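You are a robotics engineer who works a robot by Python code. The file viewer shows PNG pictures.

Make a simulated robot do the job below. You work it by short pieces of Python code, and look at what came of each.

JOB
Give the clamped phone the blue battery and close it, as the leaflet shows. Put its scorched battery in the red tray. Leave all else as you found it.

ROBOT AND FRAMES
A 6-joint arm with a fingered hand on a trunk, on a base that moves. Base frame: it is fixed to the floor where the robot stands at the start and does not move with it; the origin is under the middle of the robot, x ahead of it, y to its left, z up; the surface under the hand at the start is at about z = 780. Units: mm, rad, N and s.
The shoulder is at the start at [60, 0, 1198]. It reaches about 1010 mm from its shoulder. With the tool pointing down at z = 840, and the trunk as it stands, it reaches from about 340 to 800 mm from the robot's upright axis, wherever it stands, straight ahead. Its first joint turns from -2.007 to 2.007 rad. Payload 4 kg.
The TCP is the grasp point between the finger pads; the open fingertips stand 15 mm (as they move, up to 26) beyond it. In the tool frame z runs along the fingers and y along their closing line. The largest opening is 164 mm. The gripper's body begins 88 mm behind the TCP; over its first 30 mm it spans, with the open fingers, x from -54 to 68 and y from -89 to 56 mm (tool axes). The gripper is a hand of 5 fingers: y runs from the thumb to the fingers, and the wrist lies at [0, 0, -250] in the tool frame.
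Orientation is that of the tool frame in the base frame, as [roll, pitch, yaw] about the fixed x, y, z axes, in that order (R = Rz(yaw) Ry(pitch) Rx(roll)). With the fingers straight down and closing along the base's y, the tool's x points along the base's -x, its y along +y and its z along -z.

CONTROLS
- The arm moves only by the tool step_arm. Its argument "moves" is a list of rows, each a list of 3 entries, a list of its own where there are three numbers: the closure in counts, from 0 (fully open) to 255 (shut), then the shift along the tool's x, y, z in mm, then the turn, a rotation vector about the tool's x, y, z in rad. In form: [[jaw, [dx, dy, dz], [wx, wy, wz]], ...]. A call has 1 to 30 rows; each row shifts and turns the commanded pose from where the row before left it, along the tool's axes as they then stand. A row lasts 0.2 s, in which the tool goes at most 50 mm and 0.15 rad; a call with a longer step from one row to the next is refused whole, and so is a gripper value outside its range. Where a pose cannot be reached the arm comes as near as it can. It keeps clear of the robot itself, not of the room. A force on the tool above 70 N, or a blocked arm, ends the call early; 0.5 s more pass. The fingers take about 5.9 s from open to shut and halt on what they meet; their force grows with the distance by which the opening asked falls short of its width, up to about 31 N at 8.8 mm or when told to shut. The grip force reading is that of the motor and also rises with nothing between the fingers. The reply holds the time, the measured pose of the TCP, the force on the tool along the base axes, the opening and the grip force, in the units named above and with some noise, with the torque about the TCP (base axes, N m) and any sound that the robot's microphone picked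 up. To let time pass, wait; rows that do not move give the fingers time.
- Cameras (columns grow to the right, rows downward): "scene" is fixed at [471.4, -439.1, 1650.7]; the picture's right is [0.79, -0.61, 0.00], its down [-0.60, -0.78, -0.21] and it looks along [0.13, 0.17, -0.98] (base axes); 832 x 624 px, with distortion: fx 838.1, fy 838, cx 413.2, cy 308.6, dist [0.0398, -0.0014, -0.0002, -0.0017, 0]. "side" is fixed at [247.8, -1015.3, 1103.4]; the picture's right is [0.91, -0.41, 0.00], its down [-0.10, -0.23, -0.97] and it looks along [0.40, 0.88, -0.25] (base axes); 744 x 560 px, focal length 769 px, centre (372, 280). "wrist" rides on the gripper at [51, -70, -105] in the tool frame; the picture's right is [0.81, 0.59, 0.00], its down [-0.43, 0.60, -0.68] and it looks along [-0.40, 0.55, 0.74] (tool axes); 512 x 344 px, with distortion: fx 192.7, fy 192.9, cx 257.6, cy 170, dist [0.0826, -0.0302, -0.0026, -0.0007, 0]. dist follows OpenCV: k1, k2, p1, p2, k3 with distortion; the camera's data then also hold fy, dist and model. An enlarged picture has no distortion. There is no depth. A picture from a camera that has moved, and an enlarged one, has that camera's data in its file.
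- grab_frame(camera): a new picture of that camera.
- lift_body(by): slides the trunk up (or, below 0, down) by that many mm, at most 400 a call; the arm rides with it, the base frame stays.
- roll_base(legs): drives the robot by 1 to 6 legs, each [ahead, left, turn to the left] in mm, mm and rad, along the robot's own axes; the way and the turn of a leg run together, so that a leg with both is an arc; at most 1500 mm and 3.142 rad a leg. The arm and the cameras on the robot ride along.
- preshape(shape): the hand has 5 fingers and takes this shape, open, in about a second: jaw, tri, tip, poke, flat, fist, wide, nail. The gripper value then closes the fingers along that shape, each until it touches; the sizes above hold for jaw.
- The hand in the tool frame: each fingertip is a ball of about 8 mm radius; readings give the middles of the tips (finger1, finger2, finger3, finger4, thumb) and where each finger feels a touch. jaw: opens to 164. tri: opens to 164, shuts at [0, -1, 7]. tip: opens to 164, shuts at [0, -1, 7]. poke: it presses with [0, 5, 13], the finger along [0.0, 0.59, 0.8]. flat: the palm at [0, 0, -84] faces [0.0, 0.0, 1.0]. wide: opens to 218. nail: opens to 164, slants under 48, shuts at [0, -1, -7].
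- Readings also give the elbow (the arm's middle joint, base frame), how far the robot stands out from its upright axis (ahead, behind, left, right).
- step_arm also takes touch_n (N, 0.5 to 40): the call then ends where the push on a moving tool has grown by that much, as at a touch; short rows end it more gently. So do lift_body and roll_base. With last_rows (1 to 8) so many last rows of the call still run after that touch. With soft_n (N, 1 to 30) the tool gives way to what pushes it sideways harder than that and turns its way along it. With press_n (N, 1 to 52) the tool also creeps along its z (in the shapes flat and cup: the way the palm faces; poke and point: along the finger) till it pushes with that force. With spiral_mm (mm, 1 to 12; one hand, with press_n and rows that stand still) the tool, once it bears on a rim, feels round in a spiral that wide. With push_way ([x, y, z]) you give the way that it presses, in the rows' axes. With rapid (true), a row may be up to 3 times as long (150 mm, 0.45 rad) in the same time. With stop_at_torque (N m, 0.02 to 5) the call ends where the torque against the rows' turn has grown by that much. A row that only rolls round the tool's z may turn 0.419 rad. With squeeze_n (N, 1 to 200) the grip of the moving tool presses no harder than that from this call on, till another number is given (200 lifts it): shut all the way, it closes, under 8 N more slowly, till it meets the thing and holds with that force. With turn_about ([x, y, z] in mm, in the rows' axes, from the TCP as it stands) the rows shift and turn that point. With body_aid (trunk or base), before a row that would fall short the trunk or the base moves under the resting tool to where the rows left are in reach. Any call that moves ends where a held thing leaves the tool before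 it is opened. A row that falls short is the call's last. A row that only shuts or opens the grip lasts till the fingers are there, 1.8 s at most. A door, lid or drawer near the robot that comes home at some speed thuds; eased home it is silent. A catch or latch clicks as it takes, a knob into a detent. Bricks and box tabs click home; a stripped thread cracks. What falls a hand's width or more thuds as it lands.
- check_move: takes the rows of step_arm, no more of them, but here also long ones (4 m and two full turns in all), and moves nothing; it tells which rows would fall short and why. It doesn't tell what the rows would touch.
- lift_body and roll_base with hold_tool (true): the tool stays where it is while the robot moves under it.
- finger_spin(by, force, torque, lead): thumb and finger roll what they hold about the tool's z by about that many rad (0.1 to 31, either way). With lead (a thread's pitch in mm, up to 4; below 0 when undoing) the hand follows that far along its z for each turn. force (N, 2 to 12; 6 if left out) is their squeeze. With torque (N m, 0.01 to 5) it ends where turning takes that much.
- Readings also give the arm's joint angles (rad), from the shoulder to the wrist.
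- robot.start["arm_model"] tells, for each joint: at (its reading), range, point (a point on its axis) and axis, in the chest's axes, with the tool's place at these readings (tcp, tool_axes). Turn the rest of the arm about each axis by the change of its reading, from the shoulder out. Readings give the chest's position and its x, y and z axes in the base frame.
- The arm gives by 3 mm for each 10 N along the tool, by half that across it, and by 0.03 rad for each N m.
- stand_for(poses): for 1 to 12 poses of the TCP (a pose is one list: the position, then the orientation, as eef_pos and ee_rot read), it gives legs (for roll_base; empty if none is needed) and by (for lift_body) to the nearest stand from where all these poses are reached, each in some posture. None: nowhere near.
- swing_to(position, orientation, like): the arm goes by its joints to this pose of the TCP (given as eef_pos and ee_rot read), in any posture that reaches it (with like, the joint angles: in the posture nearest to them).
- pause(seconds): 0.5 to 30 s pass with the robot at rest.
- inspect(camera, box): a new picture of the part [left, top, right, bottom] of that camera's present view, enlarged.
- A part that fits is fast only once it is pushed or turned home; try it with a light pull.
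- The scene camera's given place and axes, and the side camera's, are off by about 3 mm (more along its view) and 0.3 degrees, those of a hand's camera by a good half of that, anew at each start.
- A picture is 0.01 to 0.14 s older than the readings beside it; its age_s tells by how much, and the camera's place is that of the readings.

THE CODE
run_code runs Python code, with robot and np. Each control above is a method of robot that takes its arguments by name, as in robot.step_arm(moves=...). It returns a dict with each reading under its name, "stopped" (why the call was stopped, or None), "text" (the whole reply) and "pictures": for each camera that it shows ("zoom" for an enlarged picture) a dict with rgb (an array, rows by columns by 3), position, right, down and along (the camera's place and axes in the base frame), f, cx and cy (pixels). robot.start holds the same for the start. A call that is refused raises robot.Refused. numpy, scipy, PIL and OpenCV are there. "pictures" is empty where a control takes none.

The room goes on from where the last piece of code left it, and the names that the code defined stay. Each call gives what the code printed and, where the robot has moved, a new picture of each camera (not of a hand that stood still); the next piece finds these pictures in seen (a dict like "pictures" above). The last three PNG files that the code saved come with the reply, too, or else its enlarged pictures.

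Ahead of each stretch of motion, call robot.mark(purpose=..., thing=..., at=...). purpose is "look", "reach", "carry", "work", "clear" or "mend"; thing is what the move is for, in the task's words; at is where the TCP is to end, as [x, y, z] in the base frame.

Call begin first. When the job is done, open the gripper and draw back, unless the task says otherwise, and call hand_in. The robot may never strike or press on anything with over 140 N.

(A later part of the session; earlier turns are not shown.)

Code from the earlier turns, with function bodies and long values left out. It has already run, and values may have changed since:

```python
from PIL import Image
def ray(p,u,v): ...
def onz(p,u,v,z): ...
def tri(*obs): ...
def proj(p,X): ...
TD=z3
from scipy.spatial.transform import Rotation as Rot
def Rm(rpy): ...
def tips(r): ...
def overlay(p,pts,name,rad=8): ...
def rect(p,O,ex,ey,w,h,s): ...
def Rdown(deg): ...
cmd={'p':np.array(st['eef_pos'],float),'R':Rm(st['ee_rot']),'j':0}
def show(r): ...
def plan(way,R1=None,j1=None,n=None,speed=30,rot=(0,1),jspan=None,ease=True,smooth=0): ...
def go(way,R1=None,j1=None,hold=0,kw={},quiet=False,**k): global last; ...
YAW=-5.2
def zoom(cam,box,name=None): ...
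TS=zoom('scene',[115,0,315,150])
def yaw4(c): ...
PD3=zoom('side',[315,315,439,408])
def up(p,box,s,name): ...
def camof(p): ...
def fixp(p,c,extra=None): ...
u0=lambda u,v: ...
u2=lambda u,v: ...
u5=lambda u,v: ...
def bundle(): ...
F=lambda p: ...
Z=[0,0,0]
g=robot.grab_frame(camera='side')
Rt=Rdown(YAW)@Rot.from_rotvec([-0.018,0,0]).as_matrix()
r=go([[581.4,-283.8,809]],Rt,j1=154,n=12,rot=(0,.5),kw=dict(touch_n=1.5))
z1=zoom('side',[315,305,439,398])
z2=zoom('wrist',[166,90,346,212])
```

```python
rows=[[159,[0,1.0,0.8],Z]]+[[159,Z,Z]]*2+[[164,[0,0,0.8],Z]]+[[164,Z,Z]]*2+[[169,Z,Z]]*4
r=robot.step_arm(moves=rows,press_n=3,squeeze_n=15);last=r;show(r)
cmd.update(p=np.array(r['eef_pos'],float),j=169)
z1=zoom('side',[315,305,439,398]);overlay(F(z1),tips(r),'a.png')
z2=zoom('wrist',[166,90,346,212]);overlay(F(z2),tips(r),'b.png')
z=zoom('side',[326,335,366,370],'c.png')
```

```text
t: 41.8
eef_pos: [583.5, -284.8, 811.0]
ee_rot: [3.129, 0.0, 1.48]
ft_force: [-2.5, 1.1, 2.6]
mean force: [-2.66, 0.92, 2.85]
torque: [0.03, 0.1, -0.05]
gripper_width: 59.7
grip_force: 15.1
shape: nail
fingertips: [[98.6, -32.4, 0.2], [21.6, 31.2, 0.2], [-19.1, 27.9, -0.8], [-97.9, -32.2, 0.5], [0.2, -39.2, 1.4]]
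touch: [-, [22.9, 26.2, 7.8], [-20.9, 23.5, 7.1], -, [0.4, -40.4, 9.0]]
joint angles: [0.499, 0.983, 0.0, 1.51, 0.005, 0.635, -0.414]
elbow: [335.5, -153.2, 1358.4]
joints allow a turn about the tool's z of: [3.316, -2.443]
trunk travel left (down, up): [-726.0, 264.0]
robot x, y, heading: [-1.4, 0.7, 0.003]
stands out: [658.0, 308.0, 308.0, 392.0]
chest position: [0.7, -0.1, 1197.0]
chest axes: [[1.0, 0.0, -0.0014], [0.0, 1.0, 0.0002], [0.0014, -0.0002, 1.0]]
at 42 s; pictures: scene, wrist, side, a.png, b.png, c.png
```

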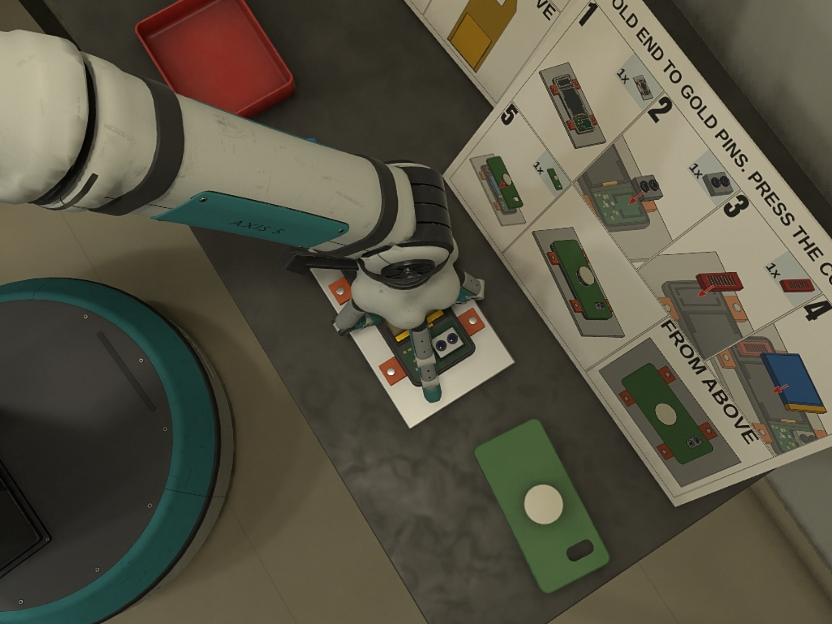

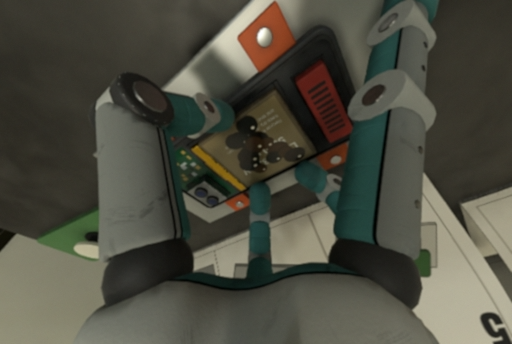

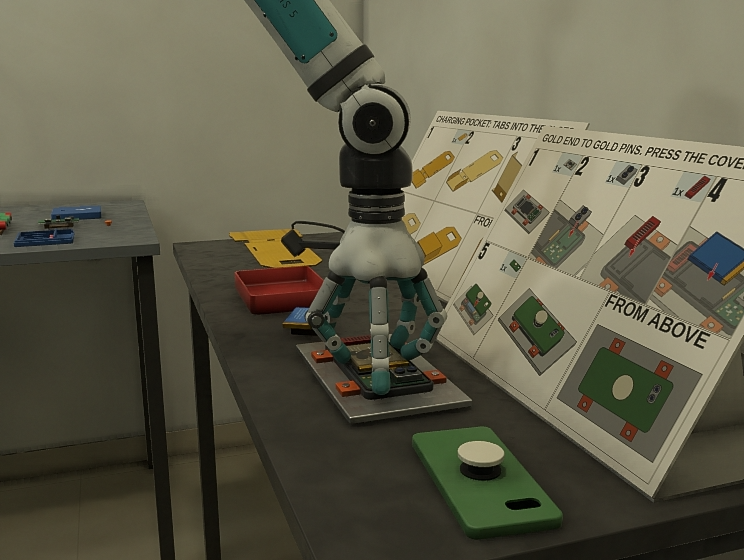

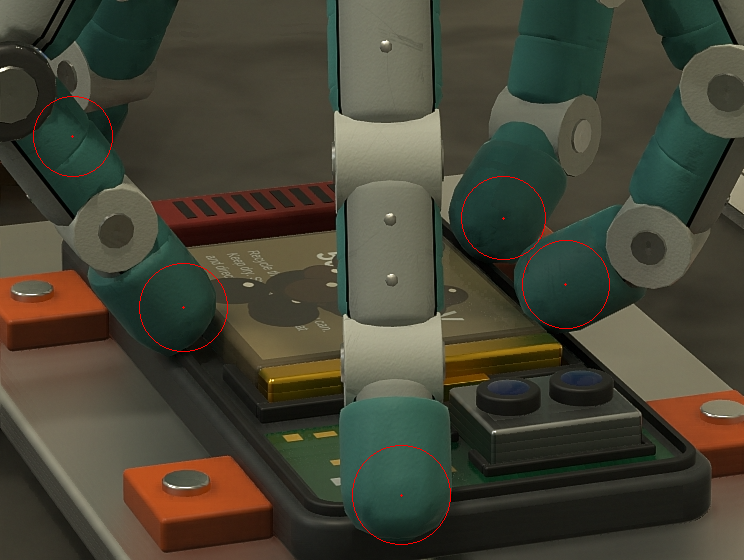

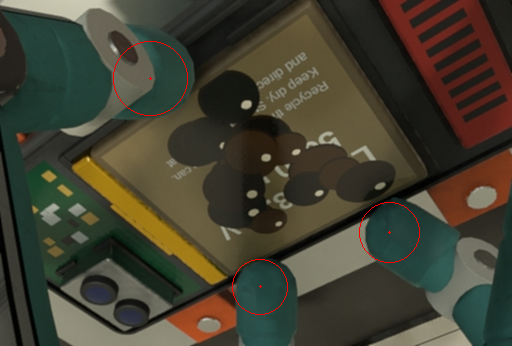

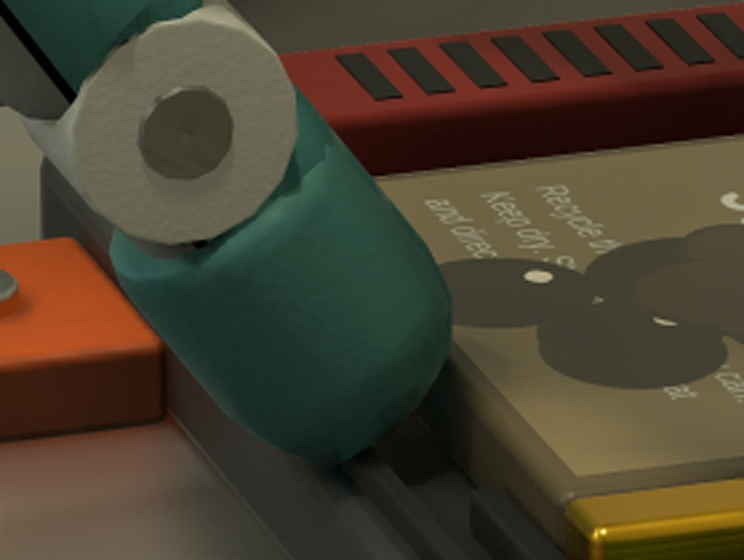

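```python
Rt2=Rdown(YAW)@Rot.from_rotvec([-0.008,0,0]).as_matrix()
r=go([cmd['p']+[0,0,1.5]],Rt2,j1=169,n=3,hold=3,ease=False,kw=dict(squeeze_n=15))
z1=zoom('side',[315,305,439,398]);overlay(F(z1),tips(r),'a.png')
z2=zoom('wrist',[166,90,346,212]);overlay(F(z2),tips(r),'b.png')
z=zoom('side',[326,335,366,370],'c.png')
```

```text
t: 43.1
eef_pos: [583.2, -284.7, 810.9]
ee_rot: [3.135, 0.003, 1.482]
ft_force: [-2.2, 1.3, 2.7]
mean force: [-2.36, 0.93, 2.66]
torque: [0.04, 0.06, 0.06]
gripper_width: 58.9
grip_force: 13.7
shape: nail
fingertips: [[98.6, -32.4, 0.2], [19.2, 27.8, -1.0], [-19.1, 27.9, -0.8], [-97.2, -32.3, 2.6], [0.2, -39.2, 1.4]]
touch: [-, [19.7, 22.5, 7.5], [-20.4, 22.5, 6.6], -, [-0.2, -40.7, 10.5]]
joint angles: [0.499, 0.986, 0.0, 1.506, 0.002, 0.642, -0.412]
elbow: [337.4, -150.6, 1358.0]
joints allow a turn about the tool's z of: [3.316, -2.618]
trunk travel left (down, up): [-726.0, 264.0]
robot x, y, heading: [-1.4, 0.7, 0.003]
stands out: [657.0, 308.0, 308.0, 391.0]
chest position: [0.7, 0.0, 1197.1]
chest axes: [[1.0, 0.0, -0.0014], [0.0, 1.0, 0.0002], [0.0014, -0.0002, 1.0]]
cmd [ 583.5 -284.8  812.5]
at 43 s; pictures: scene, wrist, side, a.png, b.png, c.png
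```

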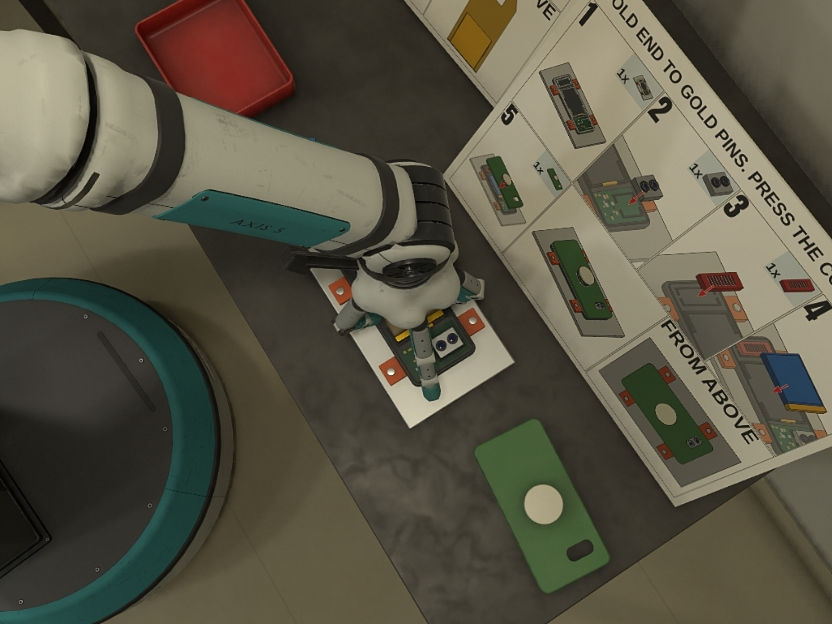

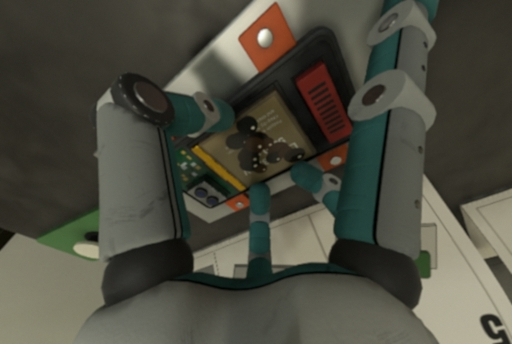

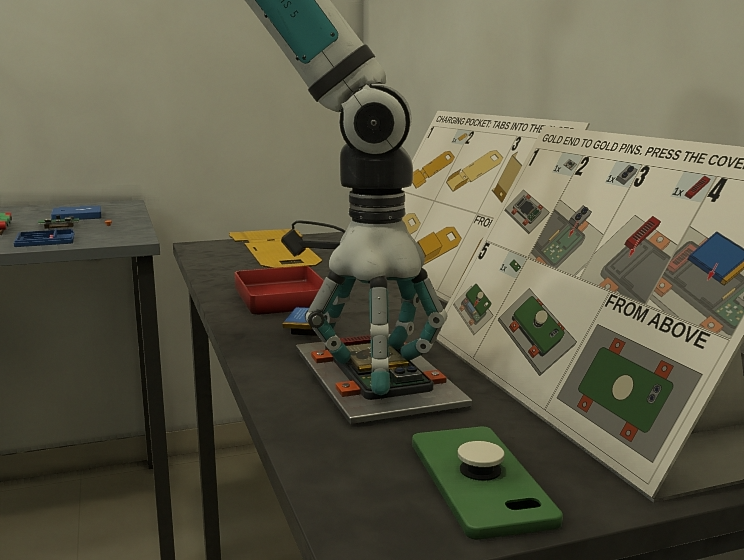

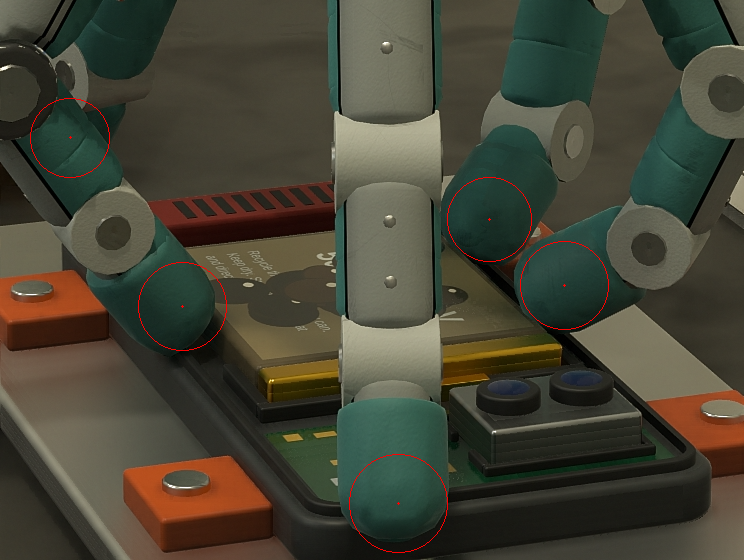

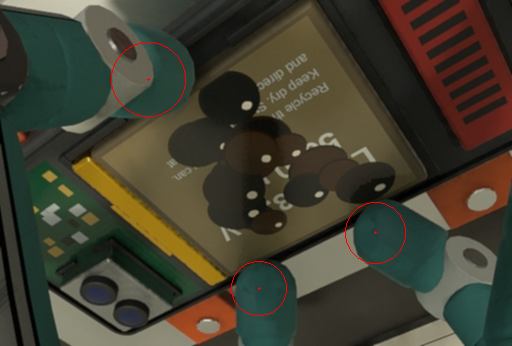

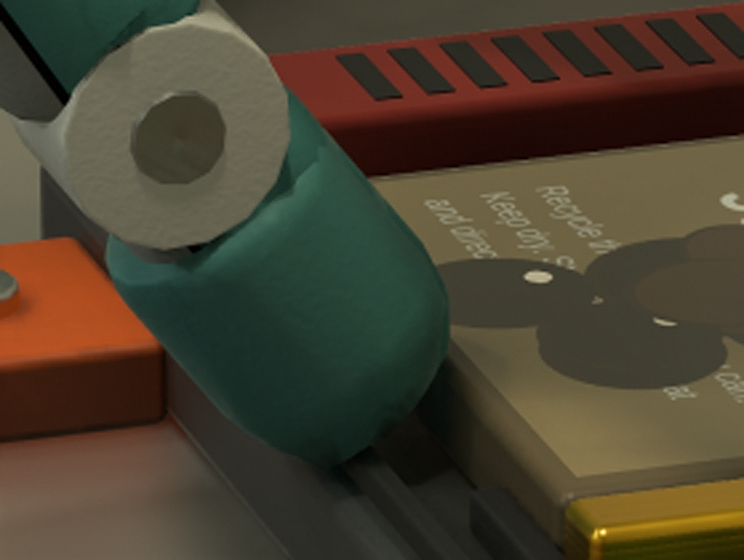

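```python
Rt3=Rdown(YAW)@Rot.from_rotvec([0.010,0,0]).as_matrix()
r=go([cmd['p']+[0,0,1.3]],Rt3,j1=169,n=3,hold=3,ease=False)
z1=zoom('side',[315,305,439,398]);overlay(F(z1),tips(r),'a.png')
z2=zoom('wrist',[166,90,346,212]);overlay(F(z2),tips(r),'b.png')
z=zoom('side',[326,335,366,370],'c.png')
```

```text
t: 44.8
eef_pos: [582.4, -283.8, 813.0]
ee_rot: [-3.133, -0.002, 1.479]
ft_force: [0.1, 0.3, -1.4]
mean force: [0.3, 0.27, -0.31]
torque: [0.0, -0.02, 0.0]
gripper_width: 56.8
grip_force: 7.4
shape: nail
fingertips: [[98.6, -32.4, 0.2], [16.8, 27.7, -1.9], [-17.5, 27.8, -2.2], [-97.2, -32.3, 2.6], [-0.2, -36.3, -1.2]]
touch: [-, [19.5, 22.2, 6.2], [-18.6, 21.8, 6.3], -, [0.8, -33.7, 6.1]]
joint angles: [0.497, 0.99, 0.0, 1.491, -0.002, 0.668, -0.405]
elbow: [338.5, -151.7, 1359.4]
joints allow a turn about the tool's z of: [3.316, -2.618]
trunk travel left (down, up): [-726.0, 264.0]
robot x, y, heading: [-1.4, 0.7, 0.003]
stands out: [658.0, 308.0, 308.0, 391.0]
chest position: [2.4, -1.5, 1198.2]
chest axes: [[1.0, 0.0, -0.0019], [0.0, 1.0, 0.0004], [0.0019, -0.0004, 1.0]]
cmd [ 583.5 -284.8  813.8]
at 45 s; pictures: scene, wrist, side, a.png, b.png, c.png
```

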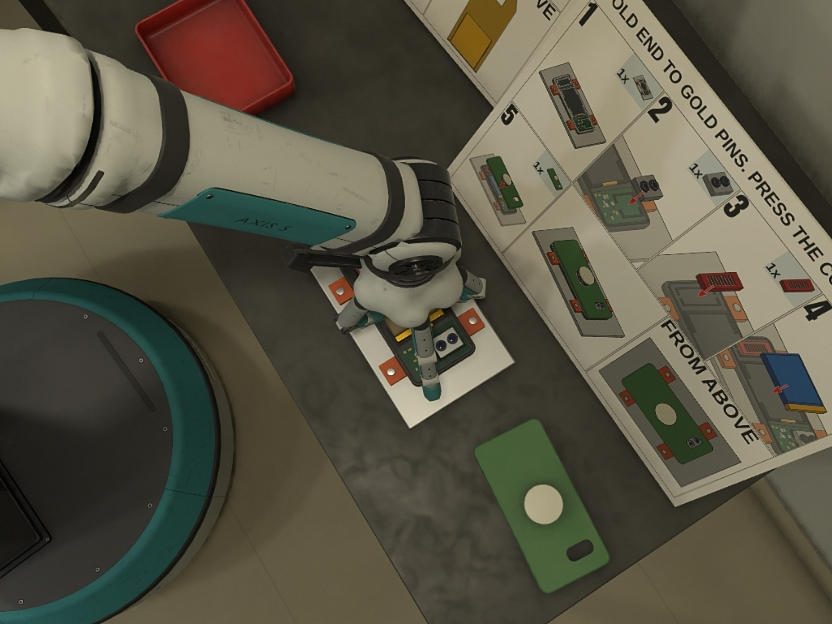

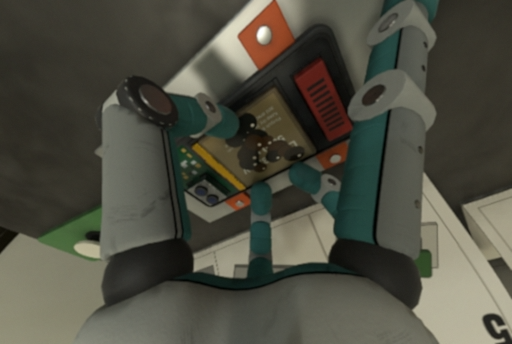

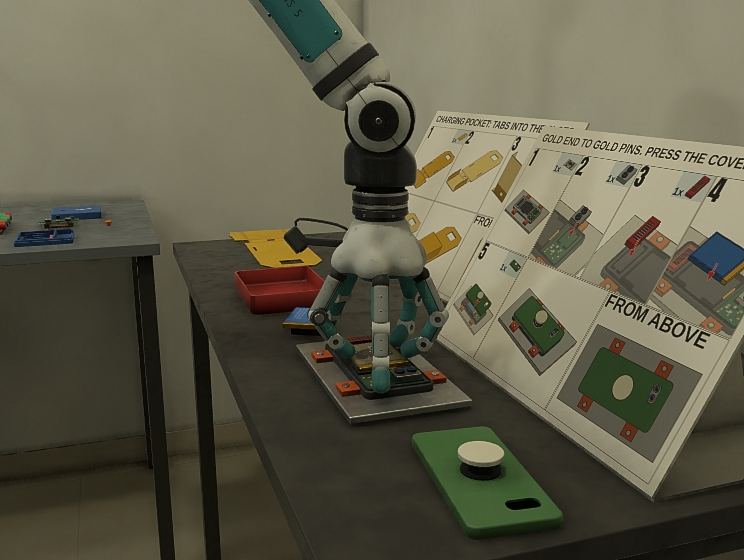

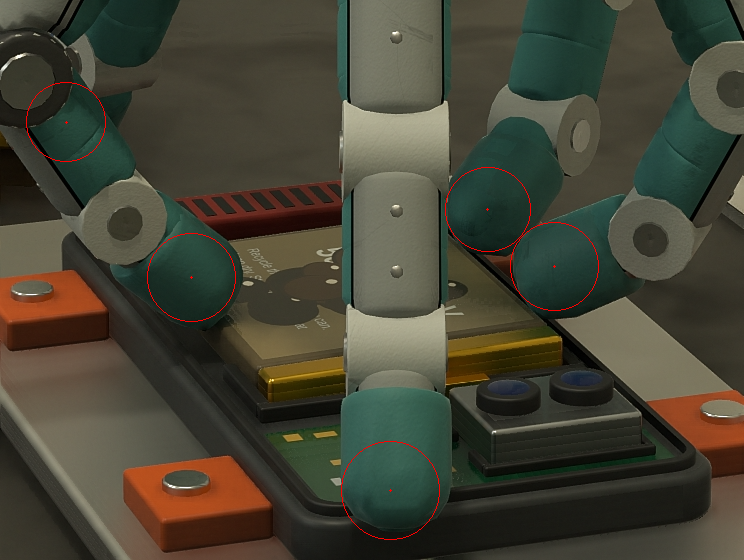

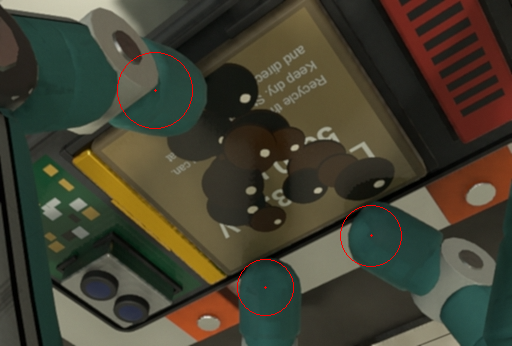

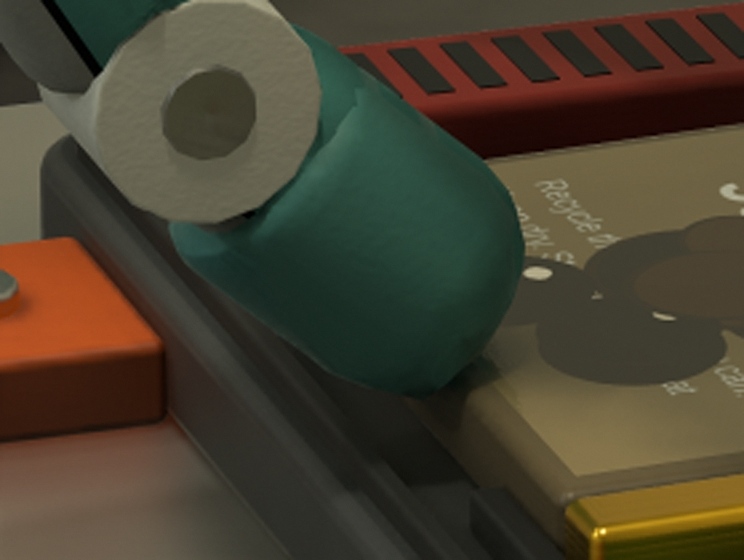

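```python
rows=[[163,[0,0,1.0],[-0.016,0,0]]]+[[163,Z,Z]]*3+[[170,Z,Z]]*3
r=robot.step_arm(moves=rows,press_n=2,squeeze_n=12);last=r;show(r)
cmd.update(p=np.array(r['eef_pos'],float),j=170,R=cmd['R']@Rot.from_rotvec([-0.016,0,0]).as_matrix())
z1=zoom('side',[315,305,439,398]);overlay(F(z1),tips(r),'a.png')
z2=zoom('wrist',[166,90,346,212]);overlay(F(z2),tips(r),'b.png')
z=zoom('side',[326,335,366,370],'c.png')
```

```text
t: 46.7
eef_pos: [583.6, -282.8, 811.7]
ee_rot: [3.134, 0.0, 1.48]
ft_force: [0.5, 0.0, 0.8]
mean force: [-0.6, -0.07, 1.35]
torque: [0.02, 0.0, -0.03]
gripper_width: 57.7
grip_force: 10.2
shape: nail
fingertips: [[99.5, -31.9, -0.1], [19.2, 29.9, -2.4], [-20.7, 29.2, -1.4], [-98.8, -32.0, -0.2], [-0.4, -35.0, -3.2]]
touch: [-, [21.3, 23.3, 6.8], [-20.9, 23.1, 7.1], -, [0.5, -32.2, 6.0]]
joint angles: [0.499, 0.983, 0.0, 1.508, 0.005, 0.642, -0.414]
elbow: [337.4, -150.1, 1361.2]
joints allow a turn about the tool's z of: [3.316, -2.618]
trunk travel left (down, up): [-726.0, 264.0]
robot x, y, heading: [-1.4, 0.7, 0.003]
stands out: [657.0, 308.0, 308.0, 393.0]
chest position: [2.3, -1.4, 1198.2]
chest axes: [[1.0, 0.0, -0.0018], [0.0, 1.0, 0.0003], [0.0018, -0.0003, 1.0]]
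at 47 s; pictures: scene, wrist, side, a.png, b.png, c.png
```

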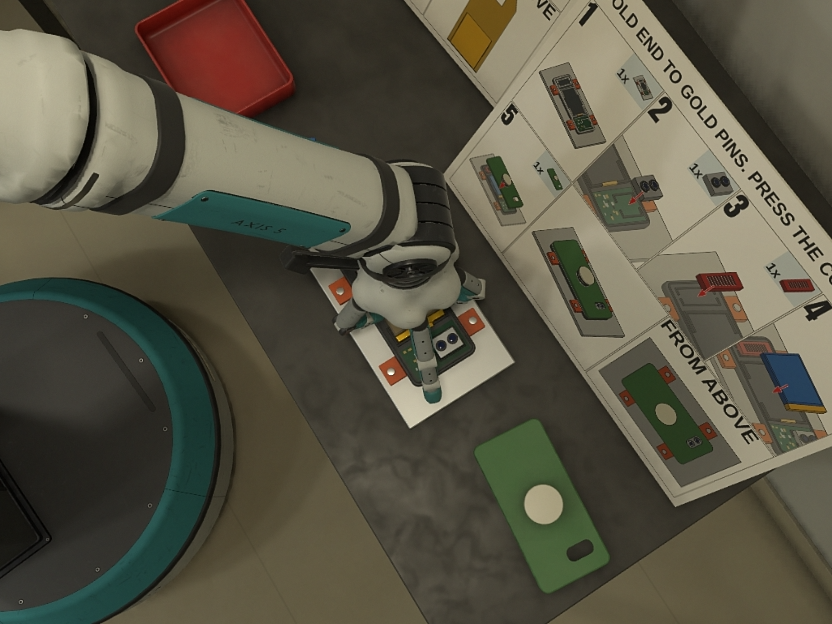

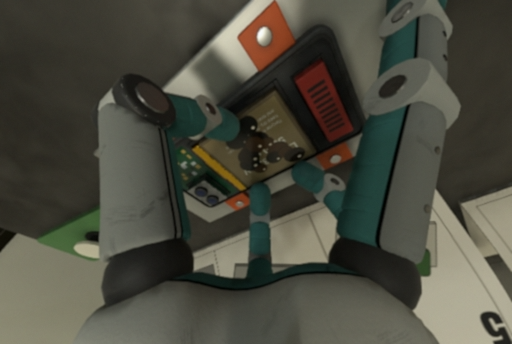

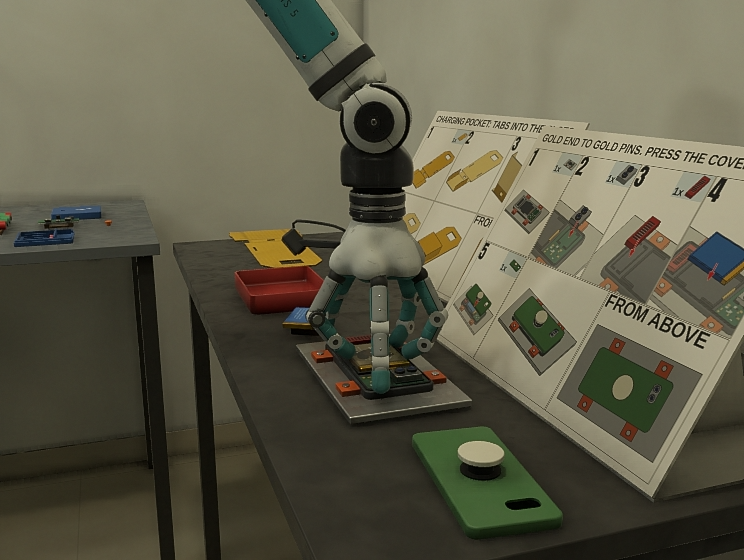

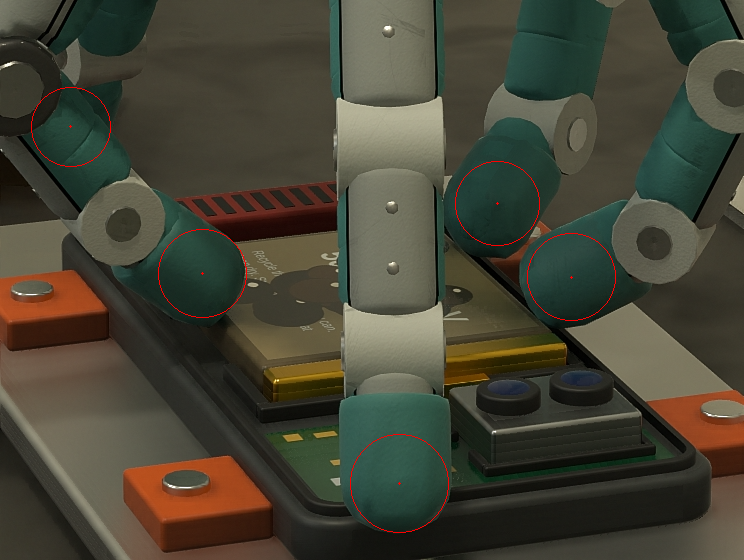

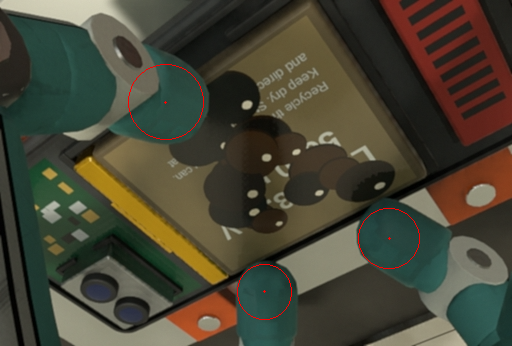

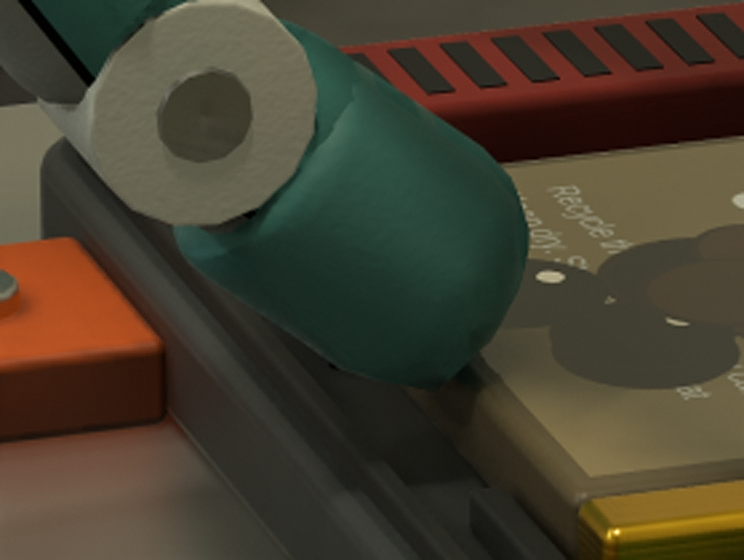

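```python
R5=r;W5=z2;D5=z1
robot.mark(purpose='carry',thing='scorched battery',at=[578,55,797])
r=go([cmd['p']+[0,0,16]],n=6)
z1=zoom('side',[315,305,439,398]);overlay(F(z1),tips(r),'a.png')
z=zoom('side',[326,322,366,357],'b.png')
Image.fromarray(TS['rgb']).save('c.png')
```

```text
t: 48.3
eef_pos: [583.6, -282.9, 827.3]
ee_rot: [3.134, 0.0, 1.48]
ft_force: [0.2, -0.1, -1.0]
torque: [0.0, 0.0, 0.0]
gripper_width: 57.7
grip_force: 9.3
shape: nail
fingertips: [[89.2, -29.4, 4.7], [19.2, 29.9, -2.4], [-20.7, 29.2, -1.4], [-89.2, -28.8, 5.5], [-0.4, -35.0, -3.2]]
touch: [-, [21.0, 23.5, 7.0], [-20.9, 23.2, 7.7], -, [-0.1, -32.1, 6.1]]
joint angles: [0.497, 0.949, 0.0, 1.522, 0.005, 0.66, -0.412]
elbow: [330.6, -146.9, 1372.2]
joints allow a turn about the tool's z of: [3.316, -2.618]
trunk travel left (down, up): [-726.0, 264.0]
robot x, y, heading: [-1.4, 0.7, 0.003]
stands out: [658.0, 308.0, 308.0, 381.0]
chest position: [2.3, -1.4, 1198.2]
chest axes: [[1.0, 0.0, -0.0019], [0.0, 1.0, 0.0004], [0.0019, -0.0004, 1.0]]
cmd [ 583.6 -282.8  827.7]
at 48 s; pictures: scene, wrist, side, a.png, b.png, c.png
```

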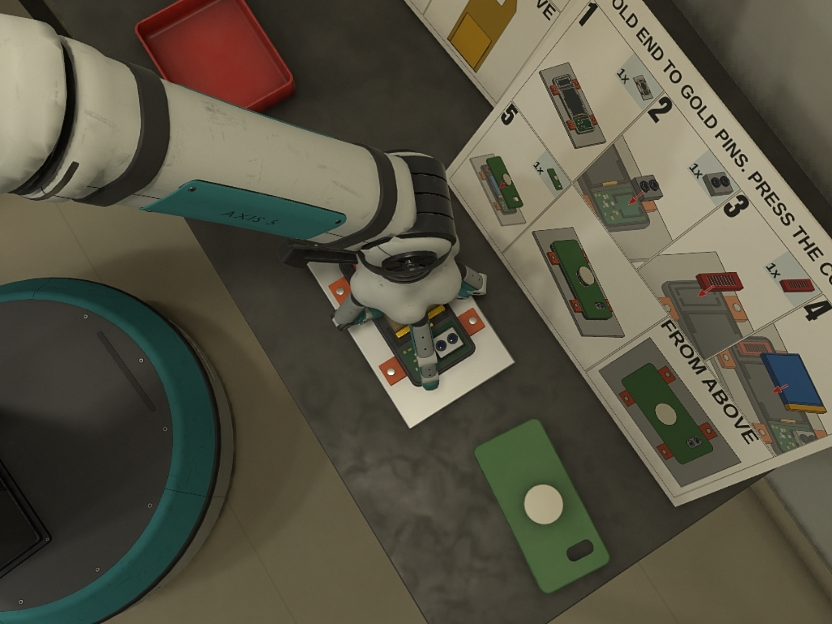

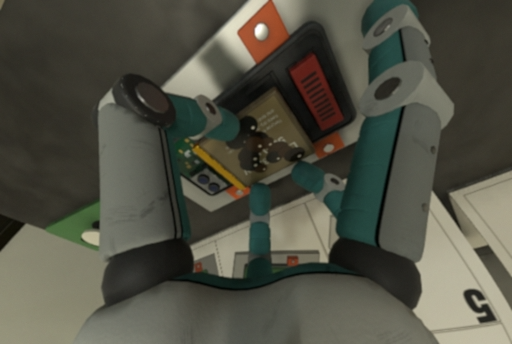

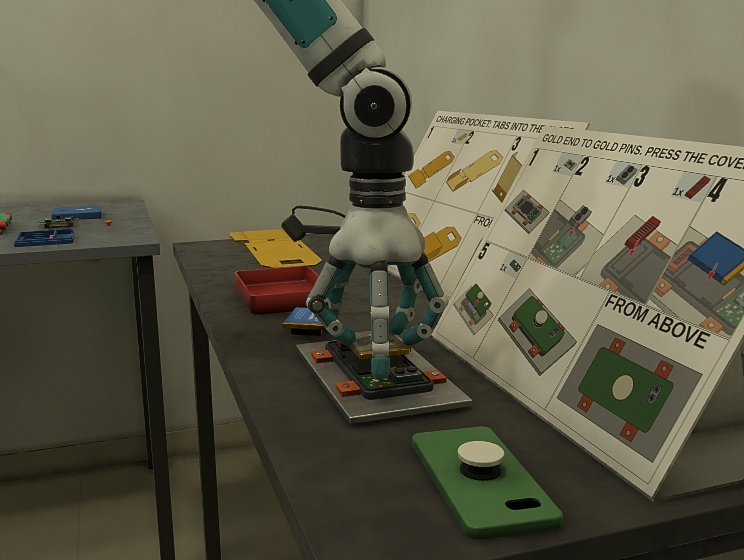

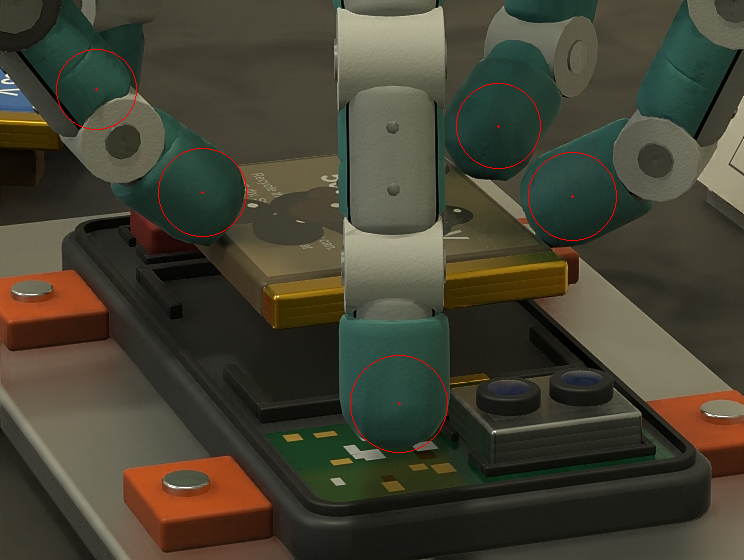

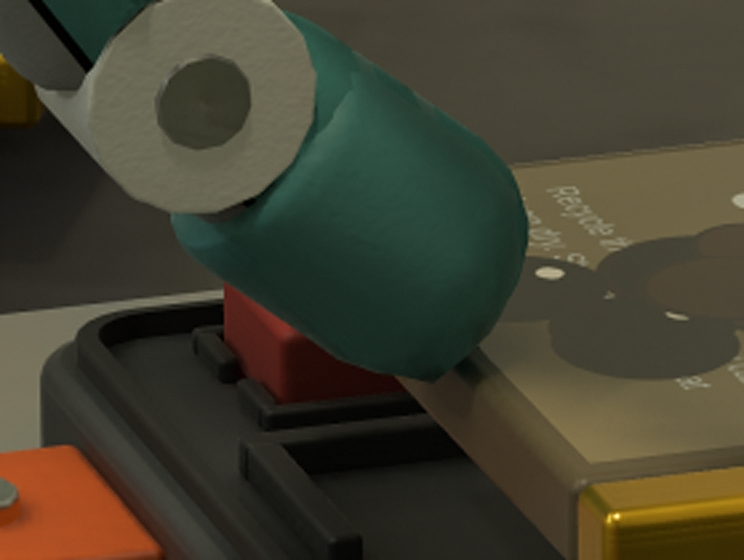

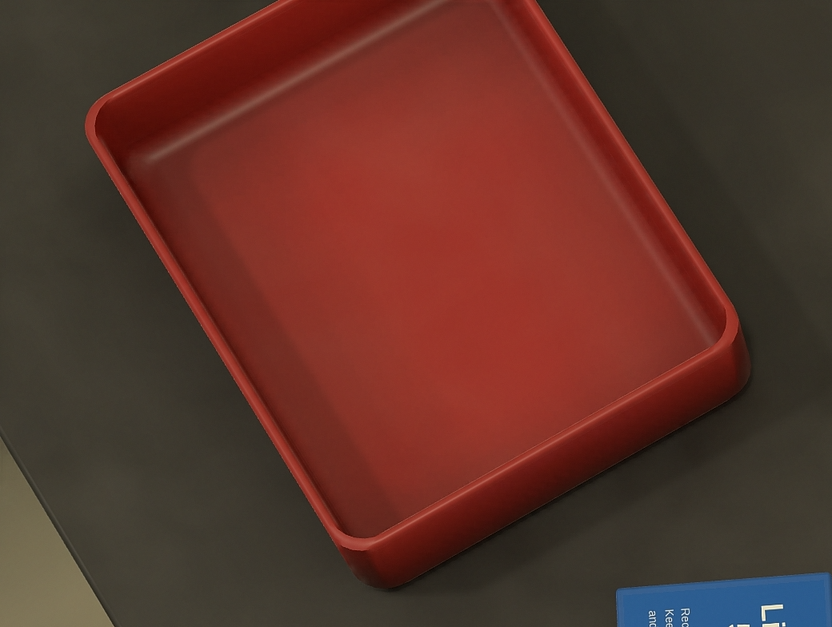

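```python
R6=r;D6=z1
fs,fd=F(TS),F(TD)
print(tri((fs,357,547),(fd,213,326)),tri((fs,738,326),(fd,551,291)),tri((fs,87,122),(fd,135,223)))
zr=813.5
def line(a,b): a=onz(fs,*a,zr)[:2];b=onz(fs,*b,zr)[:2];return a,(b-a)/np.linalg.norm(b-a)
def isect(l,m): t=np.linalg.solve(np.column_stack([l[1],-m[1]]),m[0]-l[0]);return l[0]+t[0]*l[1]
Lw=line((102,135),(338,528));Ls=line((375,536),(716,344));Le=line((722,312),(522,3));Ln=line((108,101),(292,2))
tc=np.array([isect(Ln,Lw),isect(Ln,Le),isect(Ls,Le),isect(Ls,Lw)]);print(tc,tc.mean(0),[np.linalg.norm(tc[i]-tc[i-1]) for i in range(4)],yaw4(tc))
TC=tc.mean(0);ty=np.mean(yaw4(tc));hw=np.linalg.norm(tc[0]-tc[1])/2;hl=np.linalg.norm(tc[1]-tc[2])/2
def fing(ang,r0,r1,w=10.5):
    u=np.array([np.cos(ang),np.sin(ang)]);v=np.array([-u[1],u[0]]);return [u*r+v*s for r in np.linspace(r0,r1,3) for s in (-w,0,w)]
inn=np.array(sum([fing(np.radians(a),35,64) for a in (-90,54,126)],[])+[np.array([sx*36,-4.5+sy*28]) for sx in(-1,1) for sy in(-1,1)])
out=np.array(sum([fing(np.radians(a),80,125) for a in (-18,198)],[]))
for dy in range(0,-100,-10):
    Rr=Rdown(dy)[:2,:2];best=None
    for ox in np.arange(-25,26,1):
        for oy in np.arange(-30,31,1):
            a=inn@Rr.T+[ox,oy];b=out@Rr.T+[ox,oy]
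            c1=np.min([hw,hl]-abs(a));c2=np.min(np.max(abs(b)-[hw+3,hl+3],axis=1));c=min(c1,c2)
            if best is None or c>best[0]: best=(c,ox,oy)
    print(dy,np.array(best))
```

```text
(array([517.52,  -7.31, 809.96]), [0.1, 0.1]) (array([630.41, -17.53, 811.64]), [0.1, 0.1]) (array([528.41, 133.72, 810.92]), [0.3, 0.3])
[[530.4  134.14]
 [641.58 123.02]
 [628.28 -19.62]
 [515.76  -8.79]] [579.01  57.19] [np.float64(143.67886144050755), np.float64(111.73624009604256), np.float64(143.26103683903855), np.float64(113.04896565451793)] [-5.71, -5.5, -5.85, -5.33]
0 [-5.13  3.   -3.  ]
-10 [ -7.98   1.   -11.  ]
-20 [ -8.55   0.   -13.  ]
-30 [-6.88 -2.   -8.  ]
-40 [-4.71 -4.    0.  ]
-50 [-1.31 -8.   12.  ]
-60 [-2.53 -5.   13.  ]
-70 [ -3.06   0.   -10.  ]
-80 [ 4.54 -2.   -4.  ]
-90 [ 9.76  0.   -3.  ]
at 48 s; pictures: none, as the robot has not moved
```

```python
robot.mark(purpose='carry',thing='scorched battery',at=[579,55.5,796])
way=[[583.6,-282.8,846],[579,55.5,846],[579,55.5,826]]
r=go(way,Rdown(-95.6),n=28,smooth=16,rot=(0.03,0.93))
z1=zoom('side',[200,220,380,355],'a.png')
ES=zoom('scene',[335,248,475,353],'b.png')
ED=zoom('side',[315,315,439,408],'c.png')
```

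```text
t: 54.7
eef_pos: [577.9, 54.3, 826.9]
ee_rot: [-3.139, -0.001, -0.099]
ft_force: [0.3, -0.1, -0.8]
torque: [0.04, 0.01, 0.02]
gripper_width: 57.5
grip_force: 11.0
shape: nail
fingertips: [[89.2, -29.4, 4.7], [21.9, 27.7, -0.9], [-22.8, 27.7, -1.5], [-89.2, -28.8, 5.5], [-0.4, -35.0, -3.2]]
touch: [-, [22.9, 22.4, 7.1], [-24.0, 22.9, 7.5], -, [1.6, -33.7, 5.4]]
joint angles: [-0.105, 0.82, 0.0, 1.805, 0.005, 0.515, 1.77]
elbow: [340.9, 28.9, 1411.2]
joints allow a turn about the tool's z of: [1.222, -4.712]
trunk travel left (down, up): [-726.0, 264.0]
robot x, y, heading: [-1.4, 0.7, 0.003]
stands out: [680.0, 308.0, 308.0, 308.0]
chest position: [1.3, 1.3, 1198.1]
chest axes: [[1.0, 0.0, -0.0019], [0.0, 1.0, -0.0011], [0.0019, 0.0011, 1.0]]
cmd [579.   55.5 826. ]
at 55 s; pictures: scene, wrist, side, a.png, b.png, c.png
```

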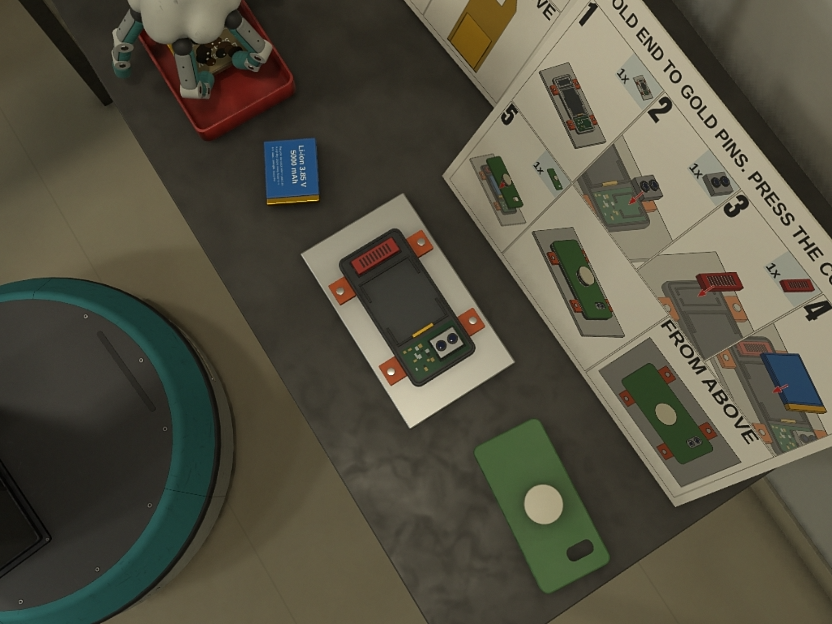

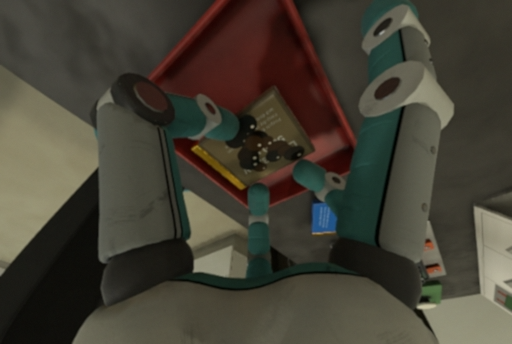

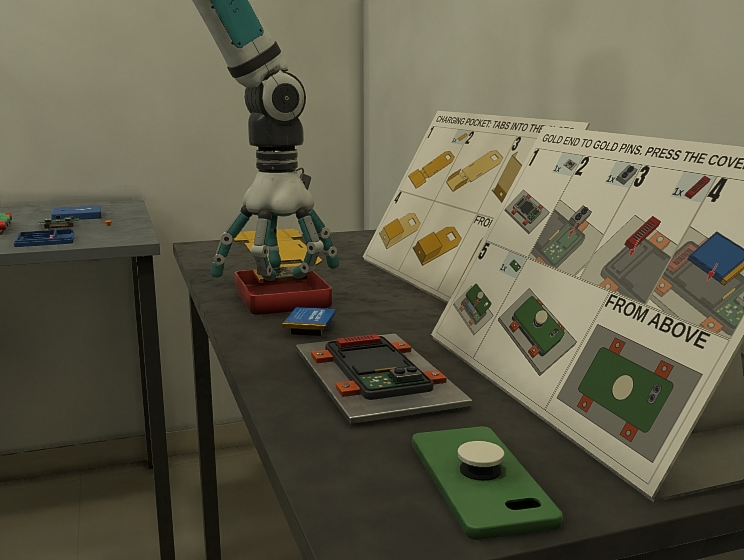

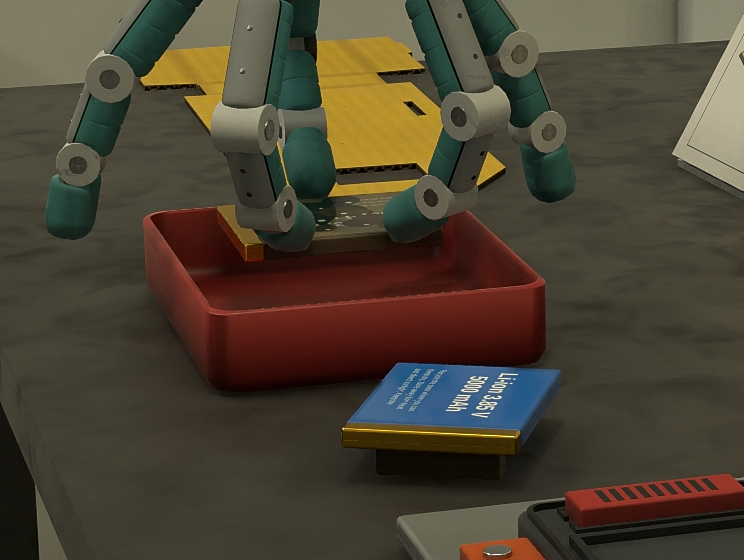

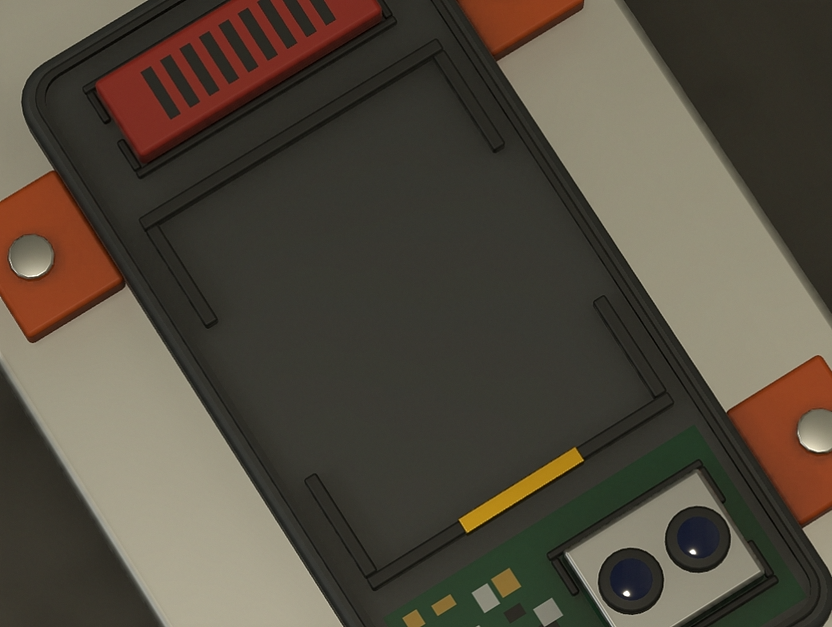

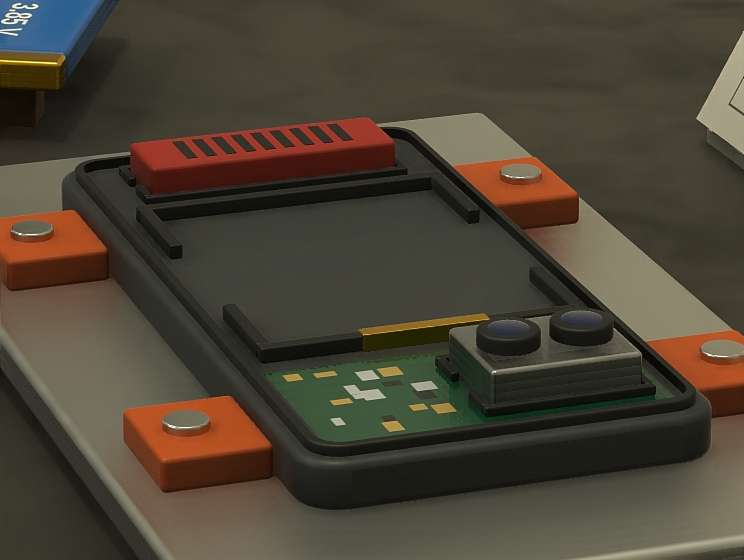

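```python
r=go([[579.5,56,792]],n=12,kw=dict(touch_n=1.5))
z1=zoom('side',[200,220,380,355],'a.png')
```

```text
t: 57.5
eef_pos: [580.9, 54.4, 795.5]
ee_rot: [-3.139, -0.001, -0.099]
ft_force: [0.8, 0.7, -1.2]
torque: [0.03, 0.0, 0.03]
gripper_width: 57.2
grip_force: 10.2
shape: nail
fingertips: [[89.2, -29.4, 4.7], [20.2, 27.6, -2.0], [-21.3, 27.8, -2.2], [-89.2, -28.8, 5.5], [-0.4, -35.0, -3.2]]
touch: [-, [22.4, 23.0, 6.4], [-22.3, 22.7, 6.8], -, [-0.5, -32.6, 4.8]]
joint angles: [-0.103, 0.895, 0.0, 1.766, 0.005, 0.478, 1.77]
elbow: [358.3, 30.3, 1387.9]
joints allow a turn about the tool's z of: [1.222, -4.712]
trunk travel left (down, up): [-726.0, 264.0]
robot x, y, heading: [-1.4, 0.7, 0.003]
stands out: [683.0, 308.0, 308.0, 308.0]
chest position: [1.3, 1.3, 1198.1]
chest axes: [[1.0, 0.0, -0.0019], [0.0, 1.0, -0.0011], [0.0019, 0.0011, 1.0]]
stopped in row 11: the force on the tool changed by as much as was asked; the commanded pose now lies on the row's line, as far along as the tool got
cmd [580.9  54.4 795.5]
at 57 s; pictures: scene, wrist, side, a.png
```

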